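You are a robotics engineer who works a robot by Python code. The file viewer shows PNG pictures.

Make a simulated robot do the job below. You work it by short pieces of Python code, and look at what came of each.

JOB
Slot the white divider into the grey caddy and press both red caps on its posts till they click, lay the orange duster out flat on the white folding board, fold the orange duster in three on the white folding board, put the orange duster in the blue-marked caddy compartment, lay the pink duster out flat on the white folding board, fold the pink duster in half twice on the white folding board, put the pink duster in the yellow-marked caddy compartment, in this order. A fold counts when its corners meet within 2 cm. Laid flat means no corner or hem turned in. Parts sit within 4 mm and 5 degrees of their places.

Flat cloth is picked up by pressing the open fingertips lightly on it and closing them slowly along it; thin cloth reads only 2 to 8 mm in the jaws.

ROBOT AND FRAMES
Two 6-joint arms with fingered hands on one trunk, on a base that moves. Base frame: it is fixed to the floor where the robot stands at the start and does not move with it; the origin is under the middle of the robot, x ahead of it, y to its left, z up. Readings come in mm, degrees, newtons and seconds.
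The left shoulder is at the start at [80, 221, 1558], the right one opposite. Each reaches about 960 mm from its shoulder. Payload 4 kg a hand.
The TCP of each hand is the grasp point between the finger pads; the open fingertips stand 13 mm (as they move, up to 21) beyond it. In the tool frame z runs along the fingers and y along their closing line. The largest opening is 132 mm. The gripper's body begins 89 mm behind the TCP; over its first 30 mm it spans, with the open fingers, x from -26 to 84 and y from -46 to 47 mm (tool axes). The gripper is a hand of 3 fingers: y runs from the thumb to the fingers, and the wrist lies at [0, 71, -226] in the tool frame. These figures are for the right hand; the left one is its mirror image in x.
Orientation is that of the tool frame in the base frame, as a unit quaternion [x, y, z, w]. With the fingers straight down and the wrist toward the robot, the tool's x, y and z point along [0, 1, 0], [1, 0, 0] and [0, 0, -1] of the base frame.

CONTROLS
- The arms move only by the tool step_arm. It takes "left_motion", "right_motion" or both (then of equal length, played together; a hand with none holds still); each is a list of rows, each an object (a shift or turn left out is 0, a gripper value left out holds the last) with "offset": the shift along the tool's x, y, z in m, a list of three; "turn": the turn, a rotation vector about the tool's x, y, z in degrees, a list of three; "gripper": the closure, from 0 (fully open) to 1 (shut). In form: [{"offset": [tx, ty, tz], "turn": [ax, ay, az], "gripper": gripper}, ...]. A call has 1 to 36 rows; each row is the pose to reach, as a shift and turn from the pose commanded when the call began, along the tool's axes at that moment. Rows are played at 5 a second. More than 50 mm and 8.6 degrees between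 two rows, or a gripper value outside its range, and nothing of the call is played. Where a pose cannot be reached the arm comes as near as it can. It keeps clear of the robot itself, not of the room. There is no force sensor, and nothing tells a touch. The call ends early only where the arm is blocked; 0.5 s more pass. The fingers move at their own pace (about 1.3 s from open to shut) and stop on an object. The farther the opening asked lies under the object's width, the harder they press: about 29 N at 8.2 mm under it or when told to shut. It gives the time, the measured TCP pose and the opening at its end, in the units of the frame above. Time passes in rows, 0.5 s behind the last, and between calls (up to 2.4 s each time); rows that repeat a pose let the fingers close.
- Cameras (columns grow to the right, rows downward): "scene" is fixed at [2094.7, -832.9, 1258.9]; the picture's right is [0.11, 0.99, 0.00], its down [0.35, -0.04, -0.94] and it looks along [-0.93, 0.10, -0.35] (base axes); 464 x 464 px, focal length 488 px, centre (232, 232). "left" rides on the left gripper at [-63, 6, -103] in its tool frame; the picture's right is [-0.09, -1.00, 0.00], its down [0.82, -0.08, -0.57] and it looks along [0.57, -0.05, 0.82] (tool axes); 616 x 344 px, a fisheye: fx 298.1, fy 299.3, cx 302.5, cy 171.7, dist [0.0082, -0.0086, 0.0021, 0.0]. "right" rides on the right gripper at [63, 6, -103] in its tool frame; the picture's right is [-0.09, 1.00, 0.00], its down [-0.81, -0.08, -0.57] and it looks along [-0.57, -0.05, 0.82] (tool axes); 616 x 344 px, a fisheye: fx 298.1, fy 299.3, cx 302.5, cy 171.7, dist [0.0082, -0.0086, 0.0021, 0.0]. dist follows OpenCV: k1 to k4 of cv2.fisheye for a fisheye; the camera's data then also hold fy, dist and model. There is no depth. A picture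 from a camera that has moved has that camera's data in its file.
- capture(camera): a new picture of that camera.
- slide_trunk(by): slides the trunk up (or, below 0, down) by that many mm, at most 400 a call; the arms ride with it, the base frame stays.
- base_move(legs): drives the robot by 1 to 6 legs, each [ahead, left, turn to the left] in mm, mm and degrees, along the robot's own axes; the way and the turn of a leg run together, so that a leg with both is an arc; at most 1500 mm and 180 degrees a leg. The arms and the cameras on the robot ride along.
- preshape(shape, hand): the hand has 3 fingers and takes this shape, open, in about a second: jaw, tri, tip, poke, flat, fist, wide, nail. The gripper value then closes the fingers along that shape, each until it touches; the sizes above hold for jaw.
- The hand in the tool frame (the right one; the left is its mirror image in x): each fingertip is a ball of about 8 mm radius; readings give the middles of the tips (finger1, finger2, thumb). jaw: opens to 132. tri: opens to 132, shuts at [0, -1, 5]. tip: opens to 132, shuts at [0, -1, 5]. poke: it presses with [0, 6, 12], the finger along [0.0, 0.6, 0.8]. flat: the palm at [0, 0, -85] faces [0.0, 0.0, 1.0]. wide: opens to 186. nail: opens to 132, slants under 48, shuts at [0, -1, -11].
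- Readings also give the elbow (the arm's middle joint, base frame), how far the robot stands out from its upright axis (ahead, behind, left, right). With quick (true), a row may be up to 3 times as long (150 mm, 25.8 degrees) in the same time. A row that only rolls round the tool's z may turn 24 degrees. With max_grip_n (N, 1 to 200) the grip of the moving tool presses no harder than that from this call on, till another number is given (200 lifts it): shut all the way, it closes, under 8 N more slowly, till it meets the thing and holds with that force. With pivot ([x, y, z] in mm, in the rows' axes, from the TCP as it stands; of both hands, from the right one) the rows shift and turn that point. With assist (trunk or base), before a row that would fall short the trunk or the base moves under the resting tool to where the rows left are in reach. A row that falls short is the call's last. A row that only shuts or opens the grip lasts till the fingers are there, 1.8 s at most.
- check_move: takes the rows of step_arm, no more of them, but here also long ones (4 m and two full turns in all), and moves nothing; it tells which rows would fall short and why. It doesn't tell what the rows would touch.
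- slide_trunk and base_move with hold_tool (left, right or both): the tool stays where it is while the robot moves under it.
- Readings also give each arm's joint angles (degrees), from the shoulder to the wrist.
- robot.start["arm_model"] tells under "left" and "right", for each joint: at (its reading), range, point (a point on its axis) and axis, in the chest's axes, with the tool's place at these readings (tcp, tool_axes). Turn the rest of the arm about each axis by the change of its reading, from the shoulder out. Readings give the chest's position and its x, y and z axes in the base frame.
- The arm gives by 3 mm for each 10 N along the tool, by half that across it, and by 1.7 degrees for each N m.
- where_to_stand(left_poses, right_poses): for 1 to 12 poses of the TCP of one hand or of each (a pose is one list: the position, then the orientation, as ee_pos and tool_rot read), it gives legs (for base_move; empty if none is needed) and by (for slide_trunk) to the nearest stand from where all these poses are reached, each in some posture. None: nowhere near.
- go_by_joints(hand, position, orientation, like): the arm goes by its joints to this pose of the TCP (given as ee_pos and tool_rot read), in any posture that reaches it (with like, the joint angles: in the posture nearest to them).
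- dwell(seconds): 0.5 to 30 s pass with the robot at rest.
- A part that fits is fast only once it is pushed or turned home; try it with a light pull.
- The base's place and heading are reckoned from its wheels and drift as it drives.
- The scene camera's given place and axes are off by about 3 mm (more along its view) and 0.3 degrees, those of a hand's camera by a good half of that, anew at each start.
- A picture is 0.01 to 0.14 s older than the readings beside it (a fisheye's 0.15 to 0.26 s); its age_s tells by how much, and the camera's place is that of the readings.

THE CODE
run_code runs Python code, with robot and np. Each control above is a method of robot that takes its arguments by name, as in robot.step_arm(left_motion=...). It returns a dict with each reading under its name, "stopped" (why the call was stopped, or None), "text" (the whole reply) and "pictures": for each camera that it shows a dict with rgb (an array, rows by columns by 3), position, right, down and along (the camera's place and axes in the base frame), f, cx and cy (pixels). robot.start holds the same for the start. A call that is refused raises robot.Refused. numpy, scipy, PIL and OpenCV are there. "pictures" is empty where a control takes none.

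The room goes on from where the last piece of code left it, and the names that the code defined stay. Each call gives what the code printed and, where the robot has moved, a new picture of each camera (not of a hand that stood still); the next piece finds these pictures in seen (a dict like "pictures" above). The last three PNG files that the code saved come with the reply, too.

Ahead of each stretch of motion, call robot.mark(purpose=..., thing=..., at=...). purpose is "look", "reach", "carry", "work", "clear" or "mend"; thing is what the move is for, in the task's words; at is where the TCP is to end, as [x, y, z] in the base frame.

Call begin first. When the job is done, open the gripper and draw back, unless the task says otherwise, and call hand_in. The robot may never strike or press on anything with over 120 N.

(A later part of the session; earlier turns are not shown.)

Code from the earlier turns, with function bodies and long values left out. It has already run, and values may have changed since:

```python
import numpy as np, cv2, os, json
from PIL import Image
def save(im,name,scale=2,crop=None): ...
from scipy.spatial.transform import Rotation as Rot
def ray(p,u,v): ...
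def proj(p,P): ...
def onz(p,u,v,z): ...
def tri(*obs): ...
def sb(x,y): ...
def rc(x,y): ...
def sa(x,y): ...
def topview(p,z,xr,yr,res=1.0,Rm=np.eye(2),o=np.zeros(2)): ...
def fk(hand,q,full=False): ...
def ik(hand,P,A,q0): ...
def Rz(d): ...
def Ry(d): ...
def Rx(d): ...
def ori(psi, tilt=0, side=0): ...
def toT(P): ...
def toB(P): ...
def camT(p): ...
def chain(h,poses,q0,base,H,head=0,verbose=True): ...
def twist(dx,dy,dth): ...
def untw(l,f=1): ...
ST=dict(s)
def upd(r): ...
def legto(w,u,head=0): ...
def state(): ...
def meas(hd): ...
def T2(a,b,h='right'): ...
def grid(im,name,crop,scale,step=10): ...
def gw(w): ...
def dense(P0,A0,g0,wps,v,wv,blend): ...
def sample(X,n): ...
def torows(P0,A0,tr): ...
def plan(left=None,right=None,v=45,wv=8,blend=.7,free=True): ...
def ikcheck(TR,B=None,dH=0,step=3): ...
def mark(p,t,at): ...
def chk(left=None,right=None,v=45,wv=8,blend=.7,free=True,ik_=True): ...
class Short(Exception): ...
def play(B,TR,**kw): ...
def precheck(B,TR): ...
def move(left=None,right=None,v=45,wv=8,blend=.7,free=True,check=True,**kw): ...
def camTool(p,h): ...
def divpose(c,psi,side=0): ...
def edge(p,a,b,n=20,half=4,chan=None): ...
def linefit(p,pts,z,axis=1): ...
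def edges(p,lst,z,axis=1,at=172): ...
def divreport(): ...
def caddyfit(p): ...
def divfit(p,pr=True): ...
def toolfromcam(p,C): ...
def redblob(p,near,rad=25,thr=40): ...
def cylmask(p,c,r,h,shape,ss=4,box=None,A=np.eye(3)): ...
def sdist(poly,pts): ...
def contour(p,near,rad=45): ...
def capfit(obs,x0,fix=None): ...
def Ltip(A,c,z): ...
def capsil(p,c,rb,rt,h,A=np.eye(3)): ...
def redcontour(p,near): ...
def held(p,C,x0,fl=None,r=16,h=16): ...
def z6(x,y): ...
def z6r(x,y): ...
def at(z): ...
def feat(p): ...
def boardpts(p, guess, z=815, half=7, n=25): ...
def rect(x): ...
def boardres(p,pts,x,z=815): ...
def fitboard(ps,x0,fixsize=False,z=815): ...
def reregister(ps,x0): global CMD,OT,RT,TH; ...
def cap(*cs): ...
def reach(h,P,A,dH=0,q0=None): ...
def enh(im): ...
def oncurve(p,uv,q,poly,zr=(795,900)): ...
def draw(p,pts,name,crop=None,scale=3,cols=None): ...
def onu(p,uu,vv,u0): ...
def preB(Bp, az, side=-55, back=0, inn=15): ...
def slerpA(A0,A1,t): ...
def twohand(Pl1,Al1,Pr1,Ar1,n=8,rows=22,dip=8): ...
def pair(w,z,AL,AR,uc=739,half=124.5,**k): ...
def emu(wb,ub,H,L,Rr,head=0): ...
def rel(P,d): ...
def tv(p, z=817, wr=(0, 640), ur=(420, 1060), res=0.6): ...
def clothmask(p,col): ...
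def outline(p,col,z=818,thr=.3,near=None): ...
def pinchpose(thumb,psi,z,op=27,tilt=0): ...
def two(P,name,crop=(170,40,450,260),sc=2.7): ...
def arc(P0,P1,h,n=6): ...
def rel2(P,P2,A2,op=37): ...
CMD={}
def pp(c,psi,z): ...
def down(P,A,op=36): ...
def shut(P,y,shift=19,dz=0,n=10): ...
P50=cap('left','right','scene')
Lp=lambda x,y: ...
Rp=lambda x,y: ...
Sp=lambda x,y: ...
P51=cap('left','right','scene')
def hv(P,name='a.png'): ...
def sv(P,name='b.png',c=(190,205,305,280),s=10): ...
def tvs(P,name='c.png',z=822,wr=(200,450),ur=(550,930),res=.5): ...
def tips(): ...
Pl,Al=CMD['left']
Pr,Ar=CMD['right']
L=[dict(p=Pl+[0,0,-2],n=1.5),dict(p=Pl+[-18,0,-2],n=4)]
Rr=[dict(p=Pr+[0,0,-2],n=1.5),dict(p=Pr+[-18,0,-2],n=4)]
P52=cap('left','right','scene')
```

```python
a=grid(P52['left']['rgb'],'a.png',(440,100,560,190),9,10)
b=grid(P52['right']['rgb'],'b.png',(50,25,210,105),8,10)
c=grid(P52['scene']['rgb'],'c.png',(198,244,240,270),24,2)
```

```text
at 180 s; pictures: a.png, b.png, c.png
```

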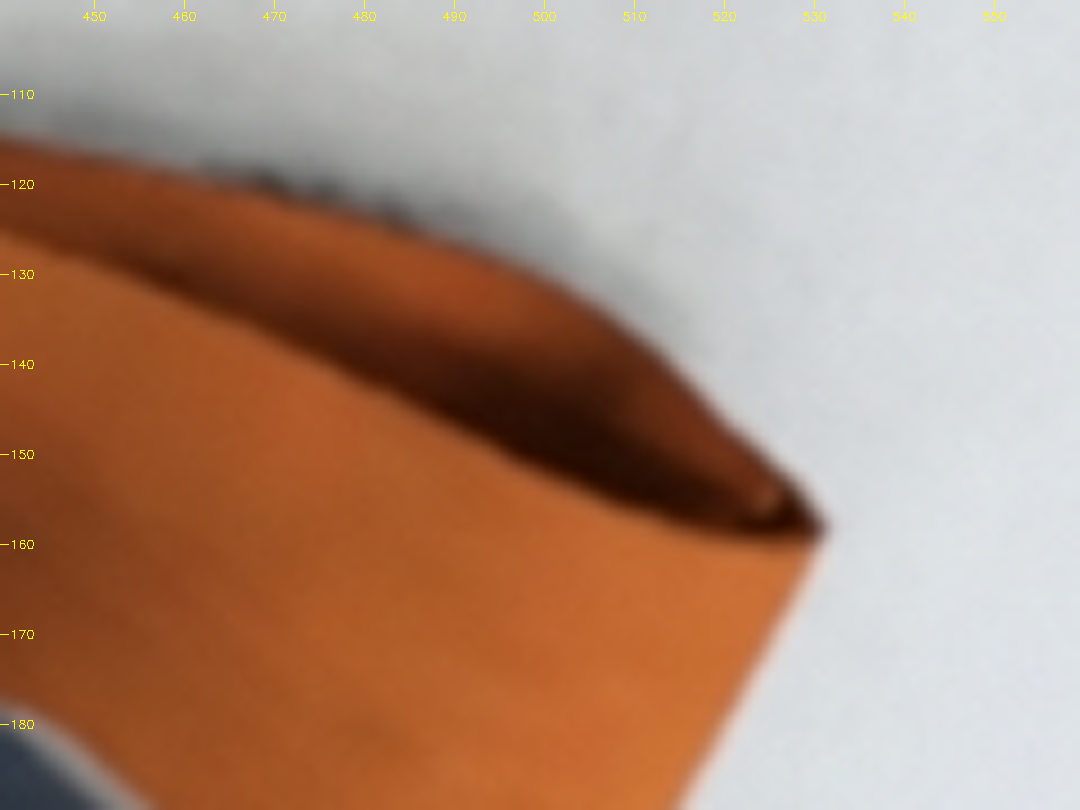

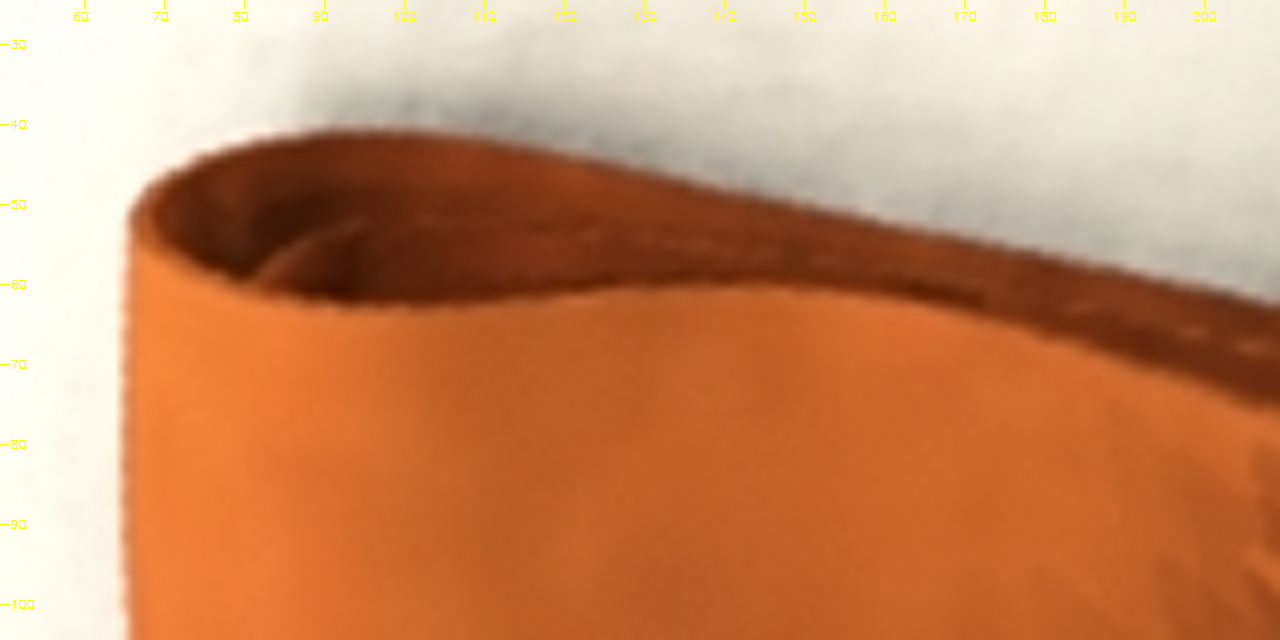

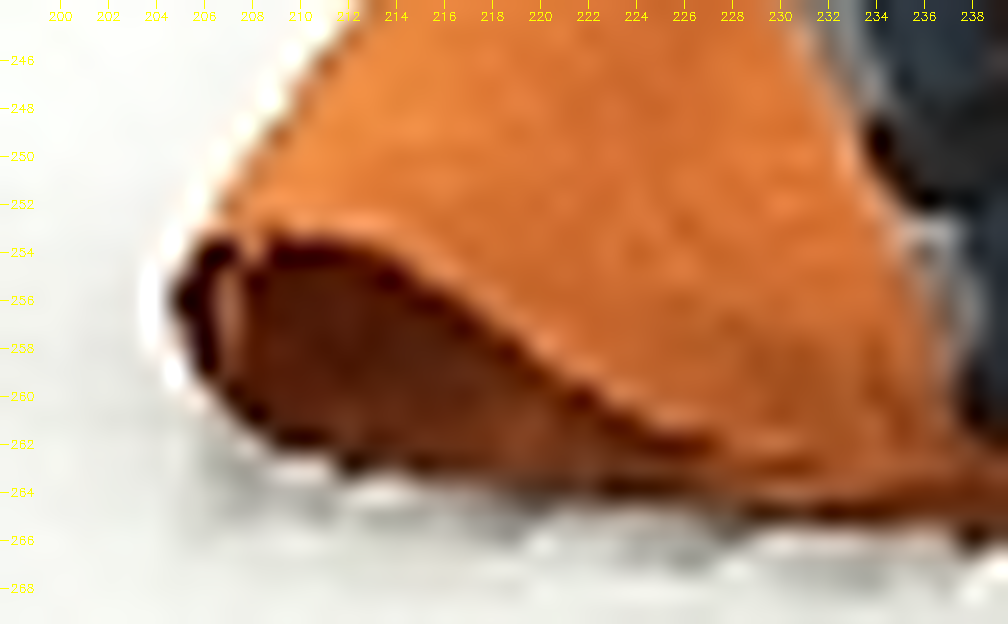

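```python
for px in [(204.3,256),(206,253.3),(210,253.3),(214,254.4),(218,257),(222,259.8),(226,261.8),(210,262.5),(207,258),(230,265.5)]:
    print('S',px,onu(P52['scene'],*px,885).round(1))
print(tri((P52['left'],531,158),(P52['scene'],204.6,255)))
for px in [(96,41),(75,44.5),(66,52),(78,60),(95,63),(120,61),(145,60),(170,63),(200,73)]:
    print('R',px,onu(P52['right'],*px,590).round(1),onu(P52['right'],*px,593).round(1))
print('crease',onz(P52['left'],245.5,87.5,819),onz(P52['right'],367,112,819))
AL=ori(-177);AR=ori(-162)
for w,z in[(362,834),(300,1000),(240,980),(420,900)]:
    print(reach('left',[w,866,z],AL),reach('right',[w-10,614,z],AR))
```

```text
S (204.3, 256) [379.2 885.  828.9]
S (206, 253.3) [375.1 885.  835.8]
S (210, 253.3) [365.9 885.  836.7]
S (214, 254.4) [356.7 885.  835. ]
S (218, 257) [347.6 885.  829.6]
S (222, 259.8) [338.6 885.  823.8]
S (226, 261.8) [329.5 885.  819.9]
S (210, 262.5) [366.2 885.  814.4]
S (207, 258) [373.  885.  824.7]
S (230, 265.5) [320.4 885.  811.9]
(array([378.9, 885.1, 832.4]), [1.1, 1.1])
R (96, 41) [362.7 590.  817.2] [369.7 593.  807.6]
R (75, 44.5) [368.7 590.  826.1] [376.2 593.  817.2]
R (66, 52) [364.8 590.  837.1] [372.  593.  829.1]
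R (78, 60) [352.1 590.  843.9] [358.3 593.  836.4]
R (95, 63) [343.1 590.  844.2] [348.6 593.  836.8]
R (120, 61) [335.3 590.  838.1] [340.2 593.  830.1]
R (145, 60) [327.1 590.  832.3] [331.3 593.  823.9]
R (170, 63) [317.  590.  830.4] [320.3 593.  821.9]
R (200, 73) [303.  590.  834.6] [305.3 593.  826.4]
crease [236.  888.6 819. ] [234.  593.5 819. ]
([-13.0, 5.0, 0.0, 81.0, -13.0, -48.0, -159.0], 0.0) ([-12.0, 3.0, 0.0, 83.0, 6.0, -47.0, 172.0], 0.0)
([-15.0, -2.0, 0.0, 118.0, -12.0, -77.0, -163.0], 0.0) ([-12.0, -4.0, 0.0, 119.0, 6.0, -75.0, 172.0], 11.6)
([-18.0, -12.0, 0.0, 124.0, -14.0, -74.0, -160.0], 0.0) ([-13.0, -14.0, 0.0, 125.0, 7.0, -71.0, 172.0], 16.3)
([-11.0, 13.0, 0.0, 82.0, -11.0, -57.0, -163.0], 0.0) ([-10.0, 12.0, 0.0, 84.0, 6.0, -56.0, 171.0], 0.0)
at 180 s; pictures: none, as the robot has not moved
```

```python
AL=ori(-178);AR=ori(-161)
Pl,_=meas('left');Pr,_=meas('right')
mark('mend','orange duster',[368,864,833])
L=[dict(p=Pl+[2,0,22],n=2),dict(p=[335,866,866],g=gw(36),n=2),dict(p=[369,864,862],A=AL,g=gw(29),n=2),dict(p=[369,864,850],n=1.5),dict(p=[369,864,833.5],n=3)]
Rr=[dict(p=Pr+[2,0,22],n=2),dict(p=[330,617,866],g=gw(36),n=2),dict(p=[364,620,862],A=AR,g=gw(29),n=2),dict(p=[364,620,850],n=1.5),dict(p=[364,620,833.5],n=3)]
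move(L,Rr,blend=.5)
P53=cap('left','right','scene')
hv(P53);sv(P53);tvs(P53);tips()
```

```text
left at [368.9 864.3 832.5] err [-0.1  0.3 -1. ] rot [ 0.  -0.1  0. ] w 28.8 H 1488.3 t 182.7
  right at [363.9 620.8 834.8] err [-0.1  0.8  1.3] rot [0.1 0.  0.3] w 29.1 H 1488.3 t 182.7
left [[346.8, 875.4, 827.7], [348.1, 851.5, 827.1], [391.6, 864.7, 829.1]]
right [[347.0, 602.3, 829.8], [338.3, 624.4, 829.3], [387.1, 628.5, 830.8]]
at 183 s; pictures: scene, right, left, a.png, b.png, c.png
```

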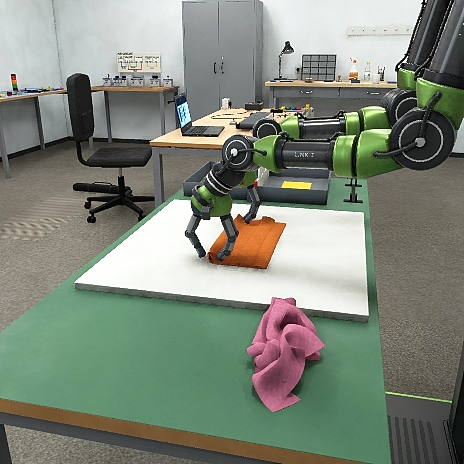

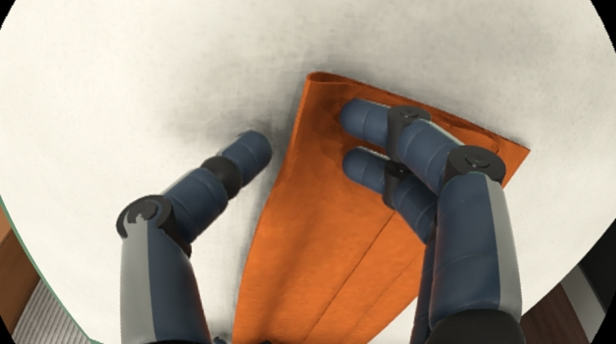

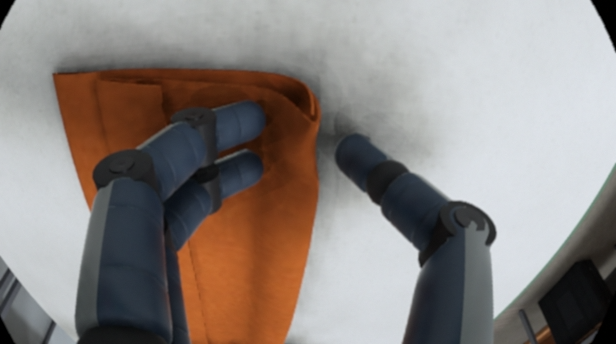

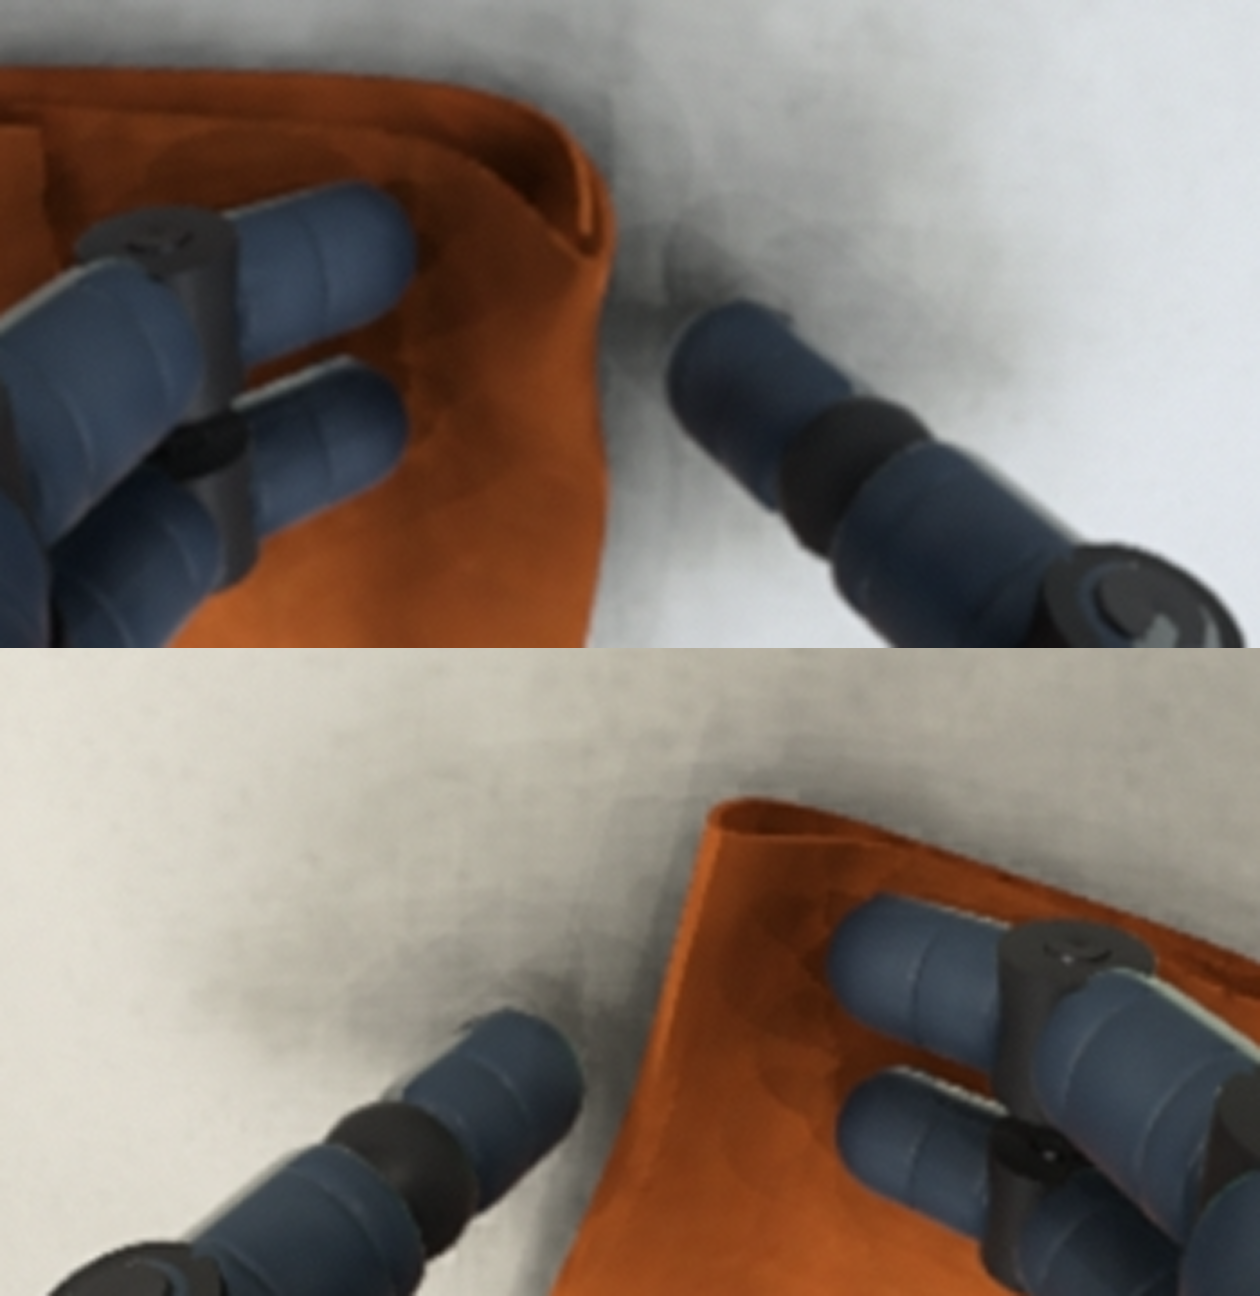

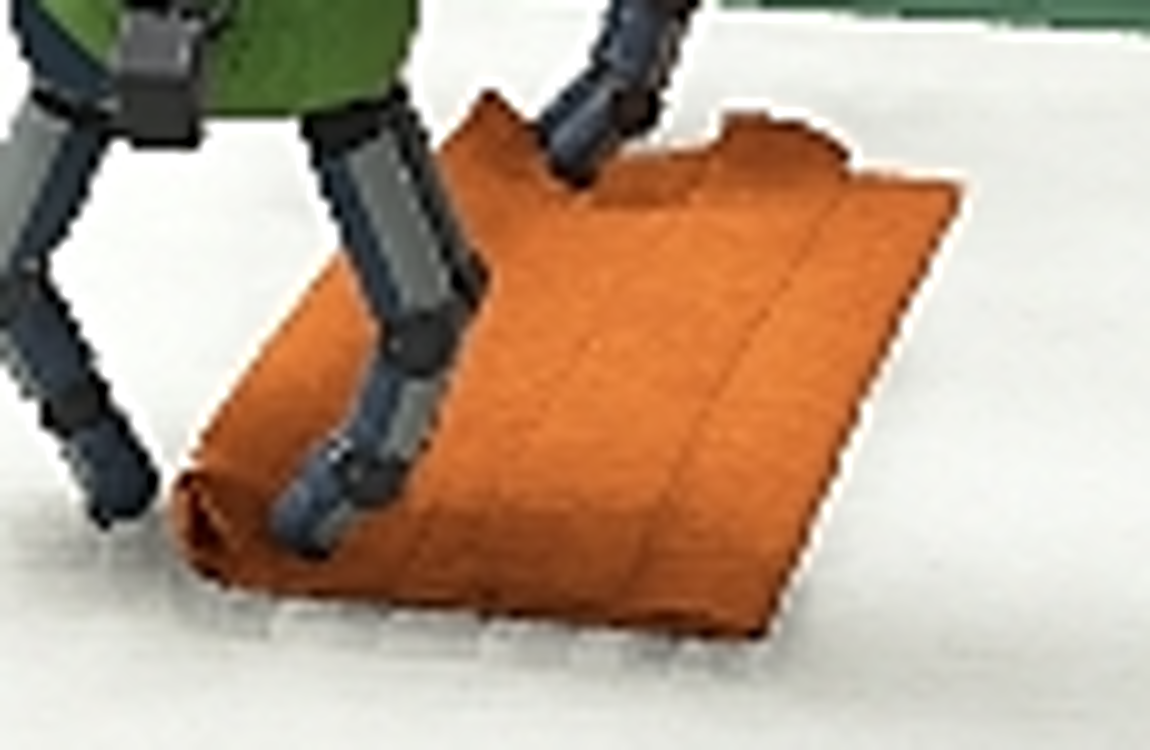

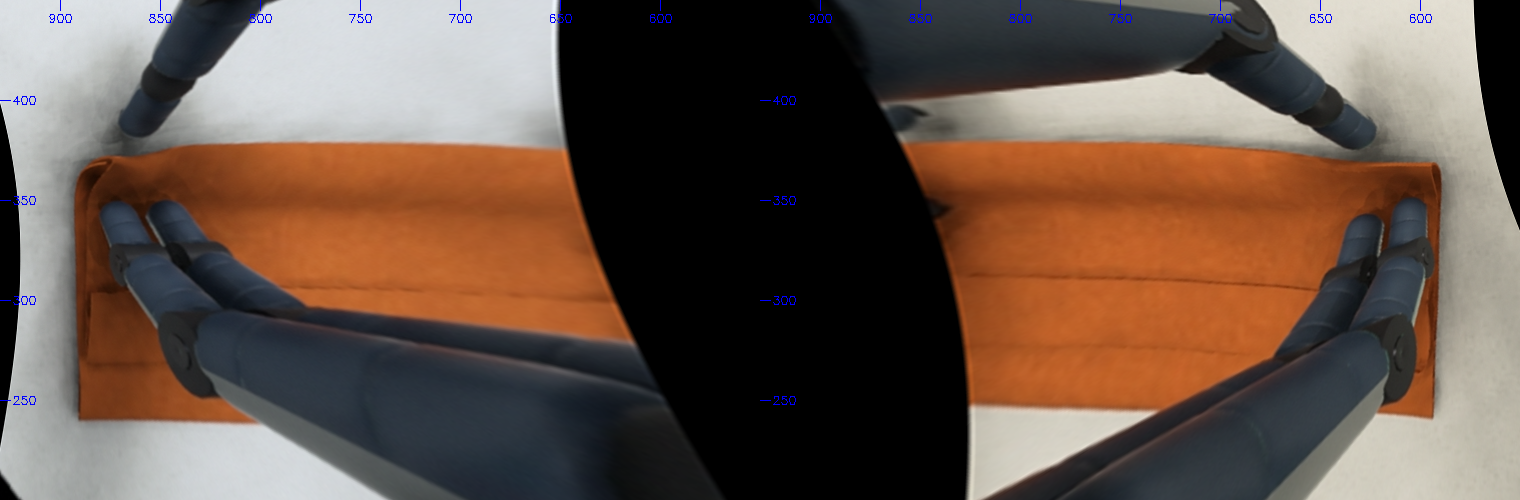

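```python
Pl,Al=CMD['left'];Pr,Ar=CMD['right']
mark('mend','orange duster',Pl+[-10,0,0])
L=[dict(p=Pl+[-10,0,0],g=1,n=7)]
Rr=[dict(p=Pr+[-10,-2,-1.5],g=1,n=7)]
move(L,Rr,free=False,blend=.3)
P54=cap('left','right','scene')
hv(P54);sv(P54);tips()
```

```text
left at [359.4 863.5 835.3] err [ 0.4 -0.5  1.8] rot [-0.1 -0.2  0. ] w 14.7 H 1488.2 t 185.1
  right at [353.2 619.7 834.1] err [-0.8  1.7  2.1] rot [0.2 0.1 0.1] w 13.8 H 1488.2 t 185.1
left [[345.8, 874.3, 831.2], [349.2, 851.1, 831.8], [363.2, 863.6, 837.3]]
right [[348.7, 604.1, 831.3], [342.6, 628.3, 832.4], [360.8, 623.1, 835.0]]
at 185 s; pictures: scene, right, left, a.png, b.png
```

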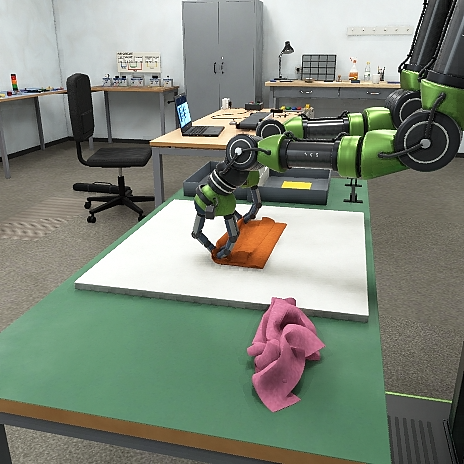

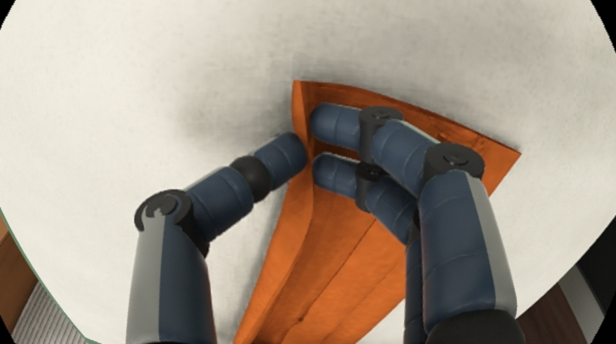

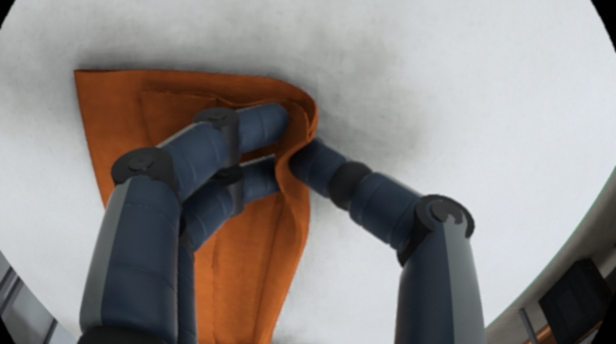

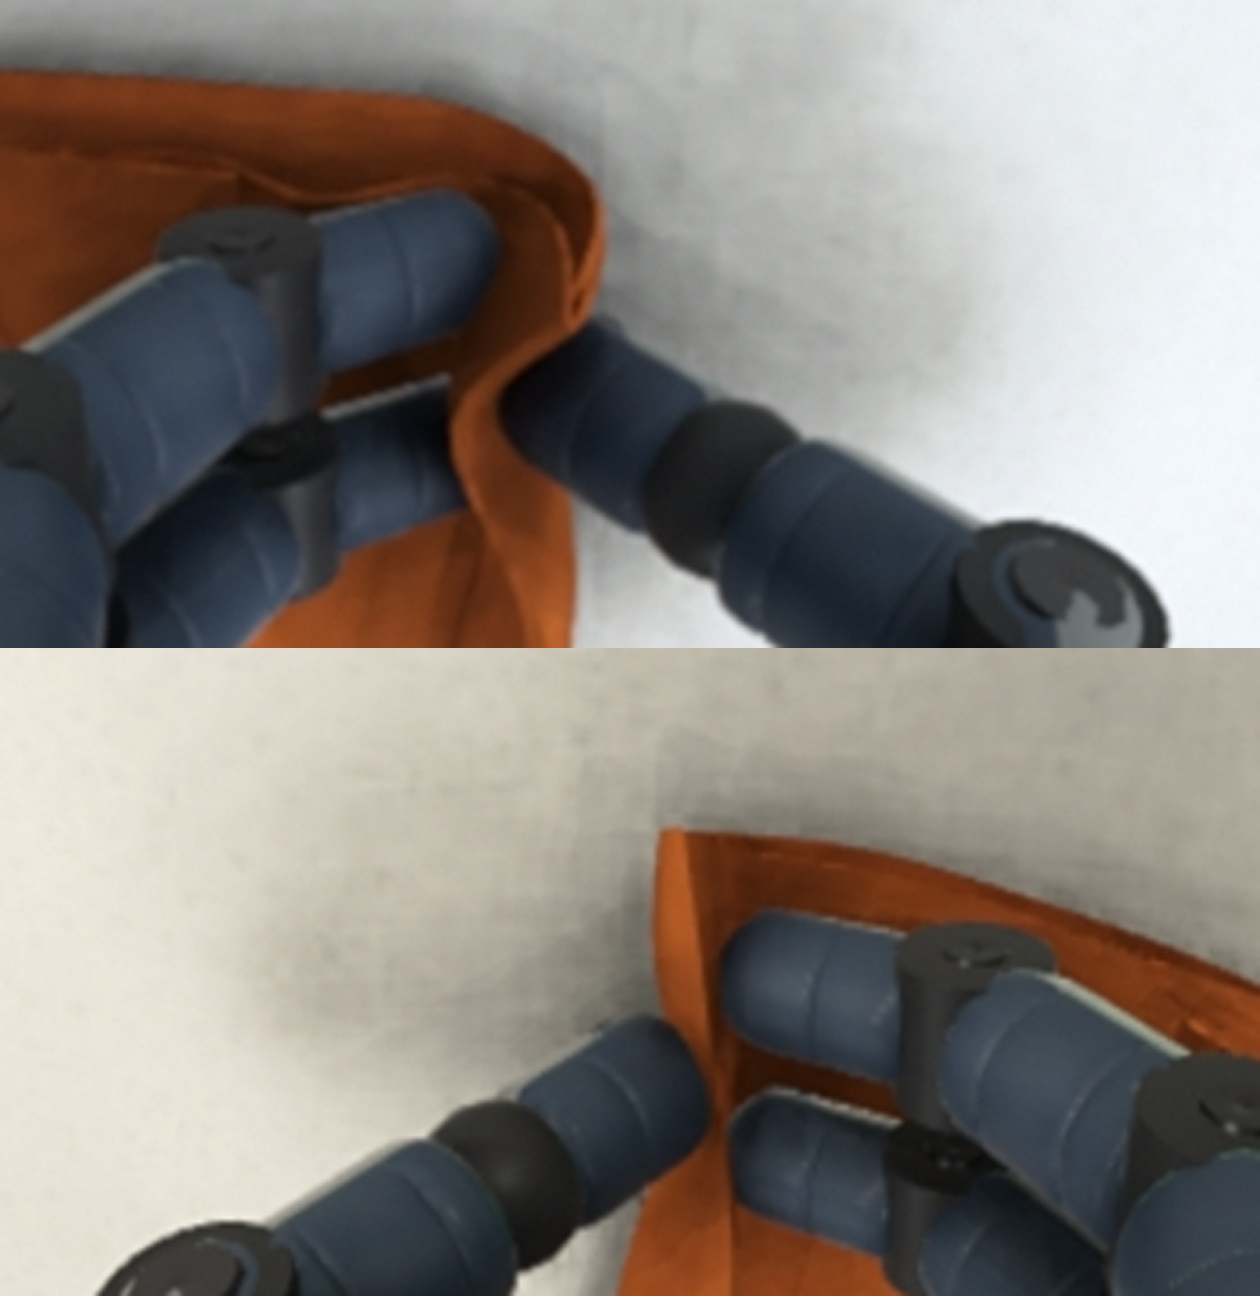

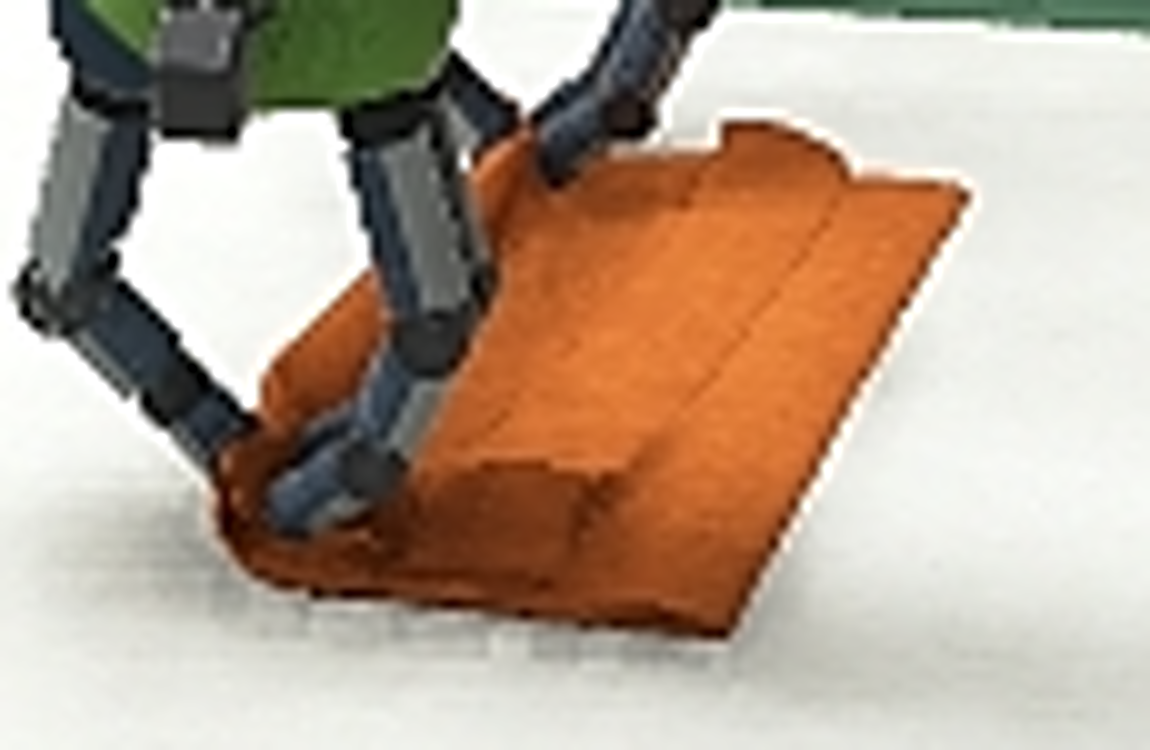

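```python
Pl,Al=CMD['left'];Pr,Ar=CMD['right']
AL2=ori(-178,-12);AR2=Rot.from_rotvec([0,-np.radians(12),0]).as_matrix()@AR
print(AL2[:,2],AR2[:,2])
print(reach('left',[325,865,995],AL2),reach('right',[320,617,995],AR2))
mark('mend','orange duster',[325,865,995])
L=[dict(p=Pl+[-3,0,25],n=2),dict(p=[340,865,920],n=3),dict(p=[325,865,995],A=AL2,n=4)]
Rr=[dict(p=Pr+[-3,0,25],n=2),dict(p=[335,617,920],n=3),dict(p=[320,617,995],A=AR2,n=4)]
move(L,Rr,free=False,blend=.6)
P55=cap('left','right','scene')
sv(P55,c=(180,170,305,280),s=9);tips()
Image.fromarray(np.vstack([cv2.resize(P55[h]['rgb'],None,fx=2,fy=2,interpolation=cv2.INTER_CUBIC) for h in('left','right')])).save('a.png')
```

```text
[ 0.2  0.  -1. ] [ 0.2  0.  -1. ]
([-16.0, -6.0, 0.0, 118.0, -16.0, -62.0, -161.0], 0.0) ([-14.0, -7.0, 0.0, 118.0, 3.0, -60.0, 172.0], 5.1)
left 11 rows; end q [ -16.   -6.    0.  118.  -16.  -62. -161.] short: []
right 11 rows; end q [-14.  -7.   0. 118.   3. -60. 172.] short: [(5, 2, [-12.0, 0.0, 0.0, 101.0, 5.0, -61.0, 172.0]), (7, 4, [-13.0, -3.0, 0.0, 110.0, 4.0, -61.0, 172.0]), (9, 5, [-14.0, -7.0, 0.0, 117.0, 3.0, -60.0, 172.0]), (10, 5, [-14.0, -7.0, 0.0, 118.0, 3.0, -60.0, 172.0])]
Traceback (most recent call last):
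  File "code98", line 9, in <module>
    move(L,Rr,free=False,blend=.6)
    ~~~~^^^^^^^^^^^^^^^^^^^^^^^^^^
  File "code16", line 31, in move
    ikcheck(TR,step=2); raise Short('not moved: '+t[:800])
                        ^^^^^^^^^^^^^^^^^^^^^^^^^^^^^^^^^^
Short: not moved: right hand would fall short: row 10, 11 (row 10: joint 6 at its end (1 is at the shoulder); short by 16.0 mm and 3.0 degrees; no clear posture reaches the last pose from here; it does with the base 71.0 mm ahead and 71.0 to the left; it does with the tool turned by [-15.0, 1.0, 1.0] degrees about the base axes; with assist the robot looks for a place from which the rows are in reach)
at 185 s; pictures: scene
```

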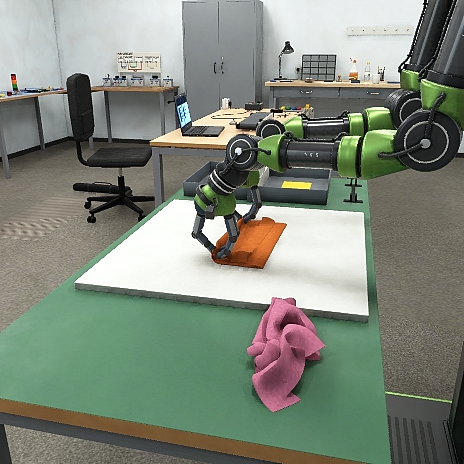

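```python
AR2=Rot.from_rotvec([0,-np.radians(12),0]).as_matrix()@ori(-153)
print(reach('right',[320,617,995],AR2))
L=[dict(p=Pl+[-3,0,25],n=2),dict(p=[340,865,920],n=3),dict(p=[325,865,995],A=AL2,n=4)]
Rr=[dict(p=Pr+[-3,0,25],n=2),dict(p=[335,617,920],A=ori(-156),n=3),dict(p=[320,617,995],A=AR2,n=4)]
move(L,Rr,free=False,blend=.6)
P55=cap('left','right','scene')
sv(P55,c=(180,170,305,280),s=9);tips()
def hv2(P,name='a.png'): Image.fromarray(np.vstack([cv2.resize(P[h]['rgb'],None,fx=2,fy=2,interpolation=cv2.INTER_CUBIC) for h in('left','right')])).save(name)
hv2(P55)
```

```text
([-13.0, -7.0, 0.0, 118.0, 8.0, -61.0, 164.0], 0.0)
  left at [324.  863.2 994.5] err [-1.  -1.8 -0.5] rot [-0.1  0.2 -0.1] w 12.7 H 1488.2 t 187.9
  right at [320.5 618.  996.1] err [0.5 1.  1.1] rot [ 0.3  0.1 -0. ] w 13.2 H 1488.2 t 187.9
left [[311.6, 874.0, 987.9], [315.1, 851.1, 989.3], [327.3, 863.3, 997.2]]
right [[318.9, 603.2, 992.9], [309.0, 624.8, 990.4], [327.1, 622.4, 998.4]]
at 188 s; pictures: scene, right, left, b.png, a.png
```

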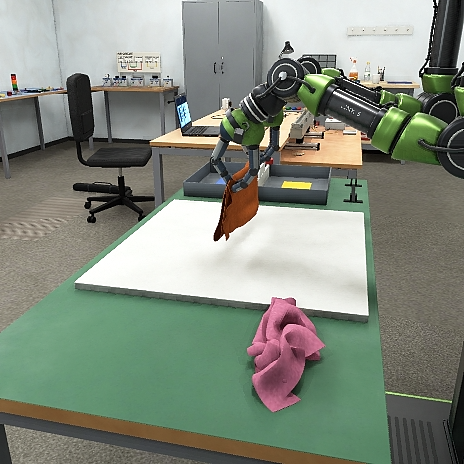

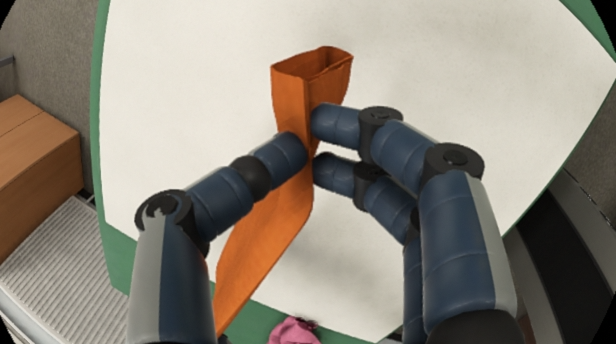

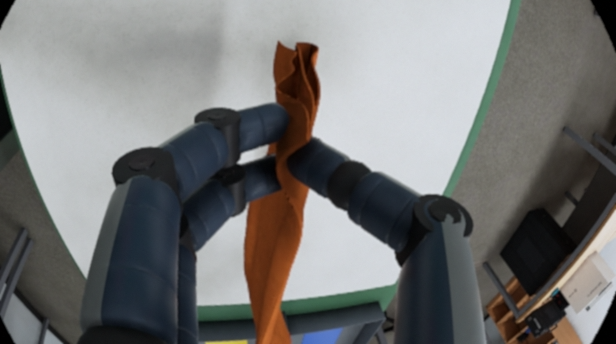

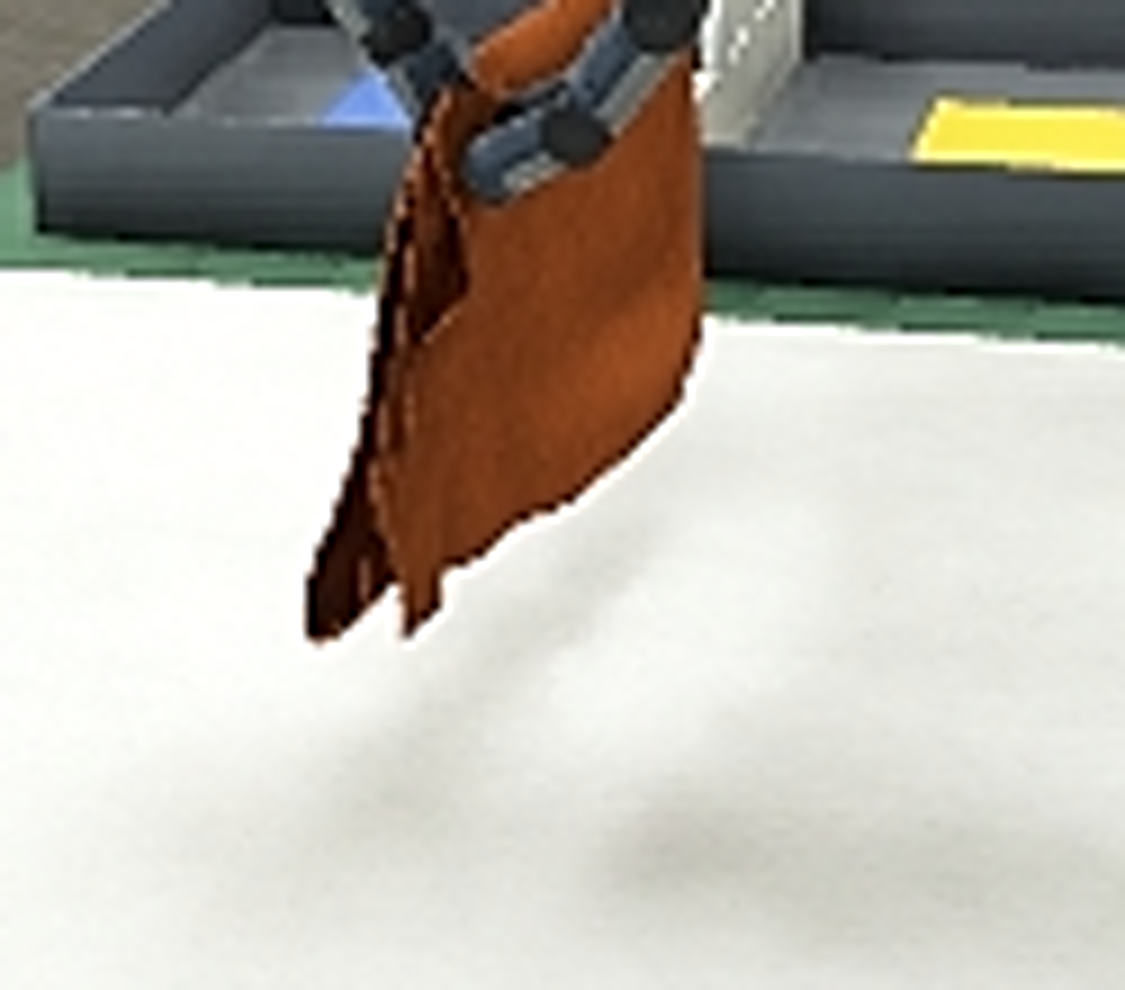

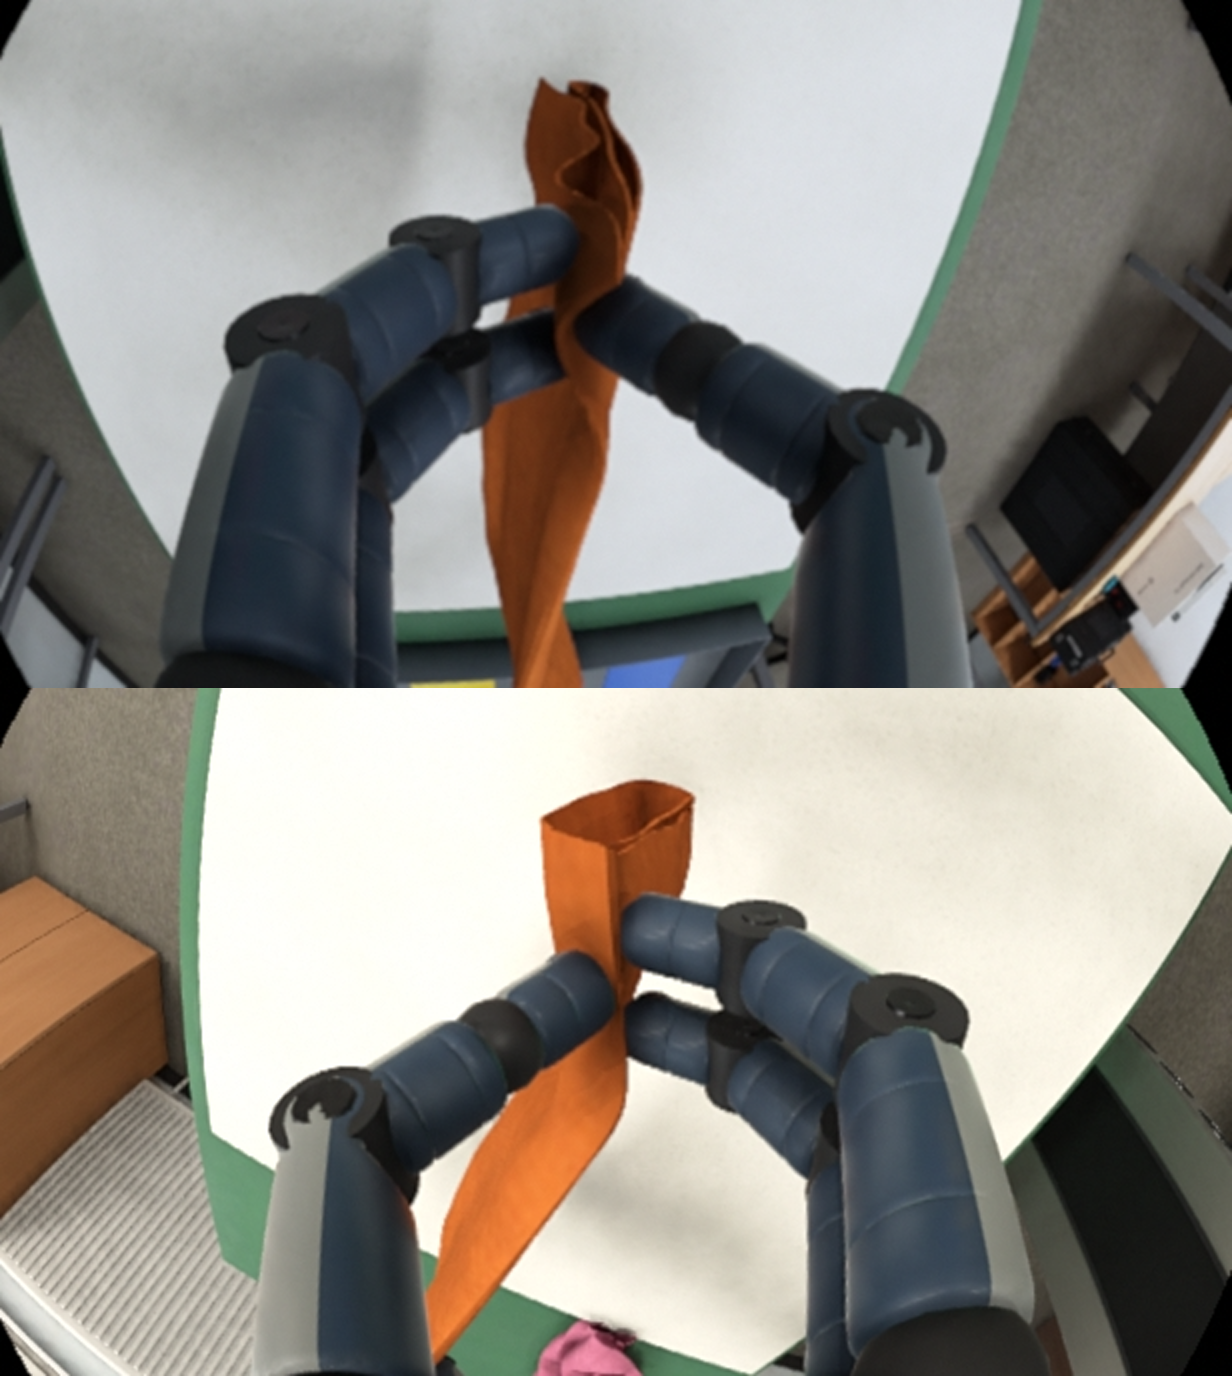

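```python
P55=cap('left','right','scene')
a=grid(enh(P55['right']['rgb']) if False else P55['right']['rgb'],'a.png',(255,35,375,125),10,10)
b=grid(P55['left']['rgb'],'b.png',(255,30,345,130),10,10)
sv(P55,'c.png',c=(205,170,270,250),s=14)
```

```text
at 189 s; pictures: a.png, b.png, c.png
```

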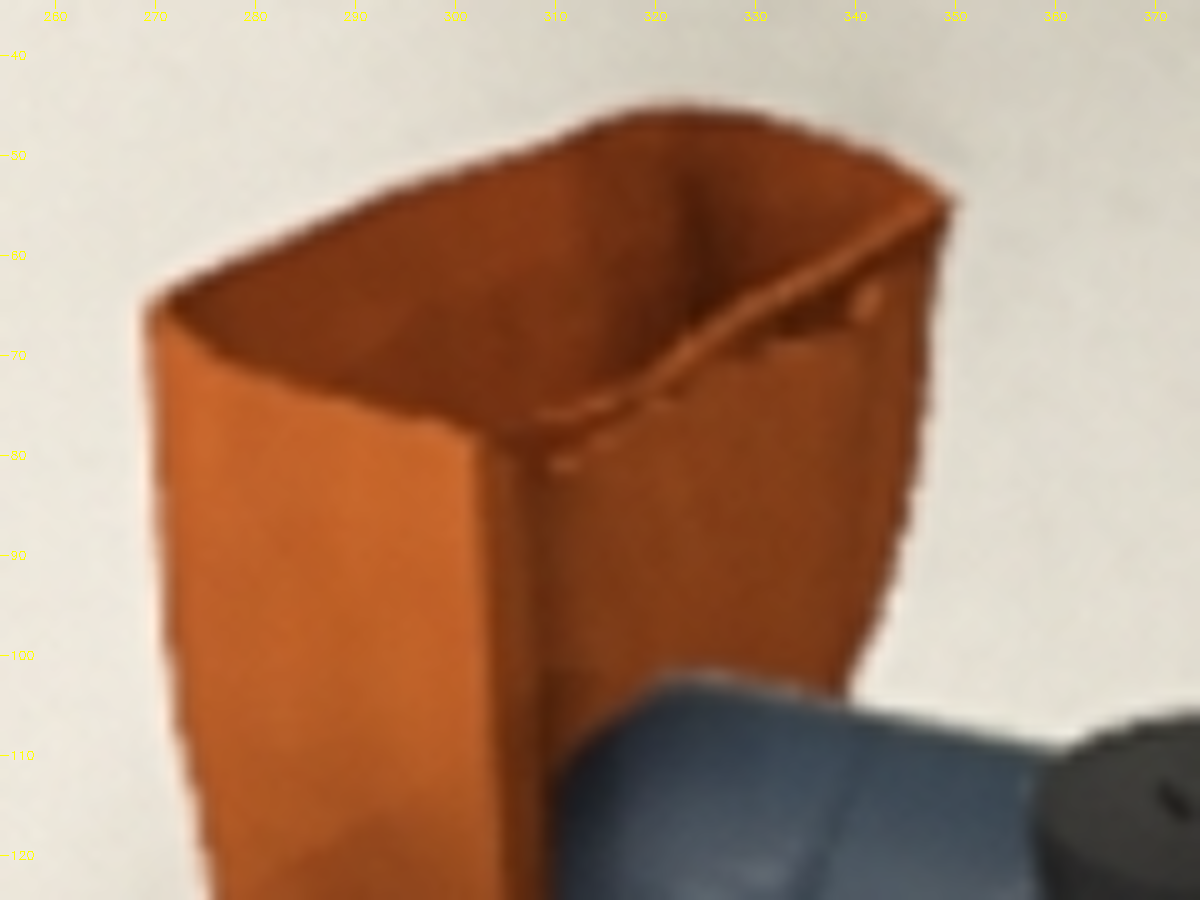

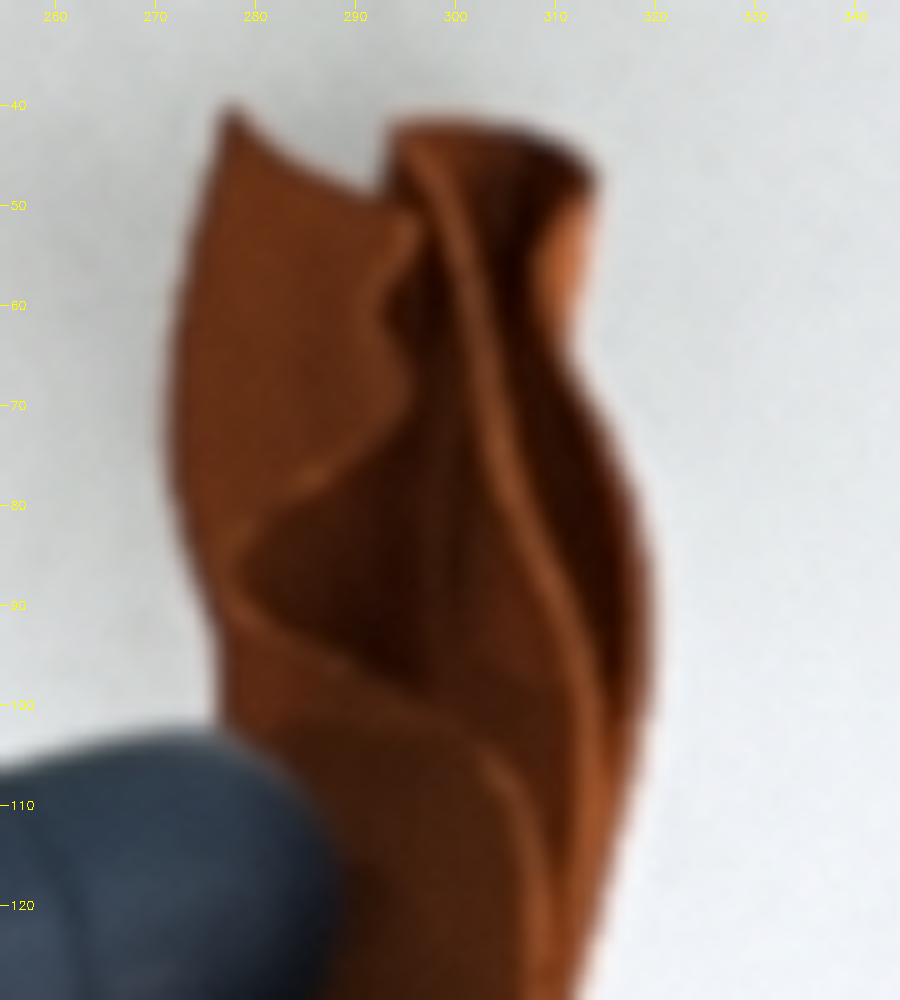

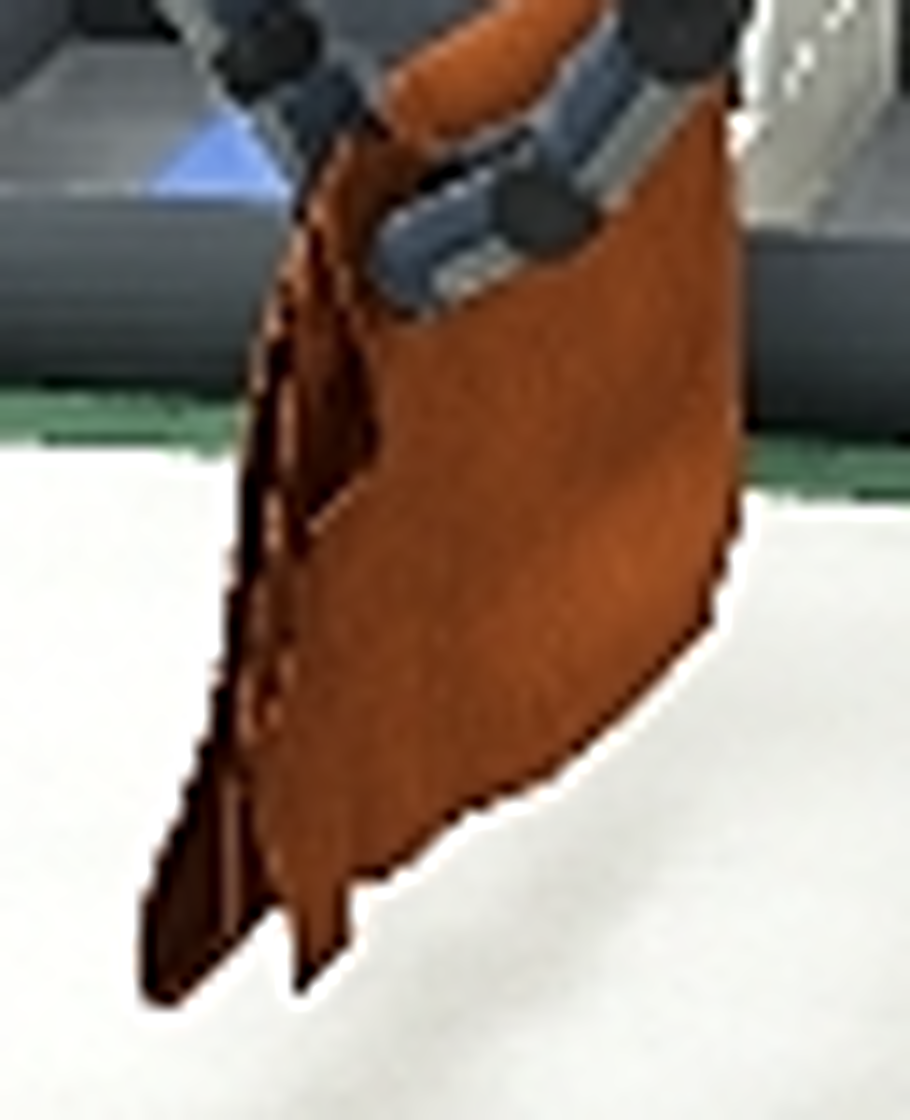

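```python
S=P55['scene'];f=lambda x,y:(205+(x+.5)/14-.5,170+(y+.5)/14-.5)
print('left hem',tri((S,*f(300,992)),(P55['left'],277.5,40)))
print('left crease',tri((S,*f(160,1005)),(P55['left'],305,42)))
for x,y,u in[(350,880,840),(470,815,780),(560,770,730),(715,620,597),(745,480,597)]: print(onu(S,*f(x,y),u).round(1))
for px in[(349,55),(322,45),(270,65),(302,78),(342,65)]: print(px,onu(P55['right'],*px,591).round(),onu(P55['right'],*px,597).round())
```

```text
left hem (array([328.3, 886.7, 871.4]), [0.6, 0.6])
left crease (array([350.7, 885.9, 866.7]), [0.9, 0.9])
[332.2 840.  872.6]
[325.7 780.  863.1]
[320.5 730.  854.2]
[317.5 597.  839.4]
[312.1 597.  868.3]
(349, 55) [316. 591. 886.] [315. 597. 846.]
(322, 45) [335. 591. 896.] [338. 597. 857.]
(270, 65) [344. 591. 991.] [348. 597. 970.]
(302, 78) [330. 591. 990.] [332. 597. 969.]
(342, 65) [318. 591. 932.] [318. 597. 901.]
at 189 s; pictures: none, as the robot has not moved
```

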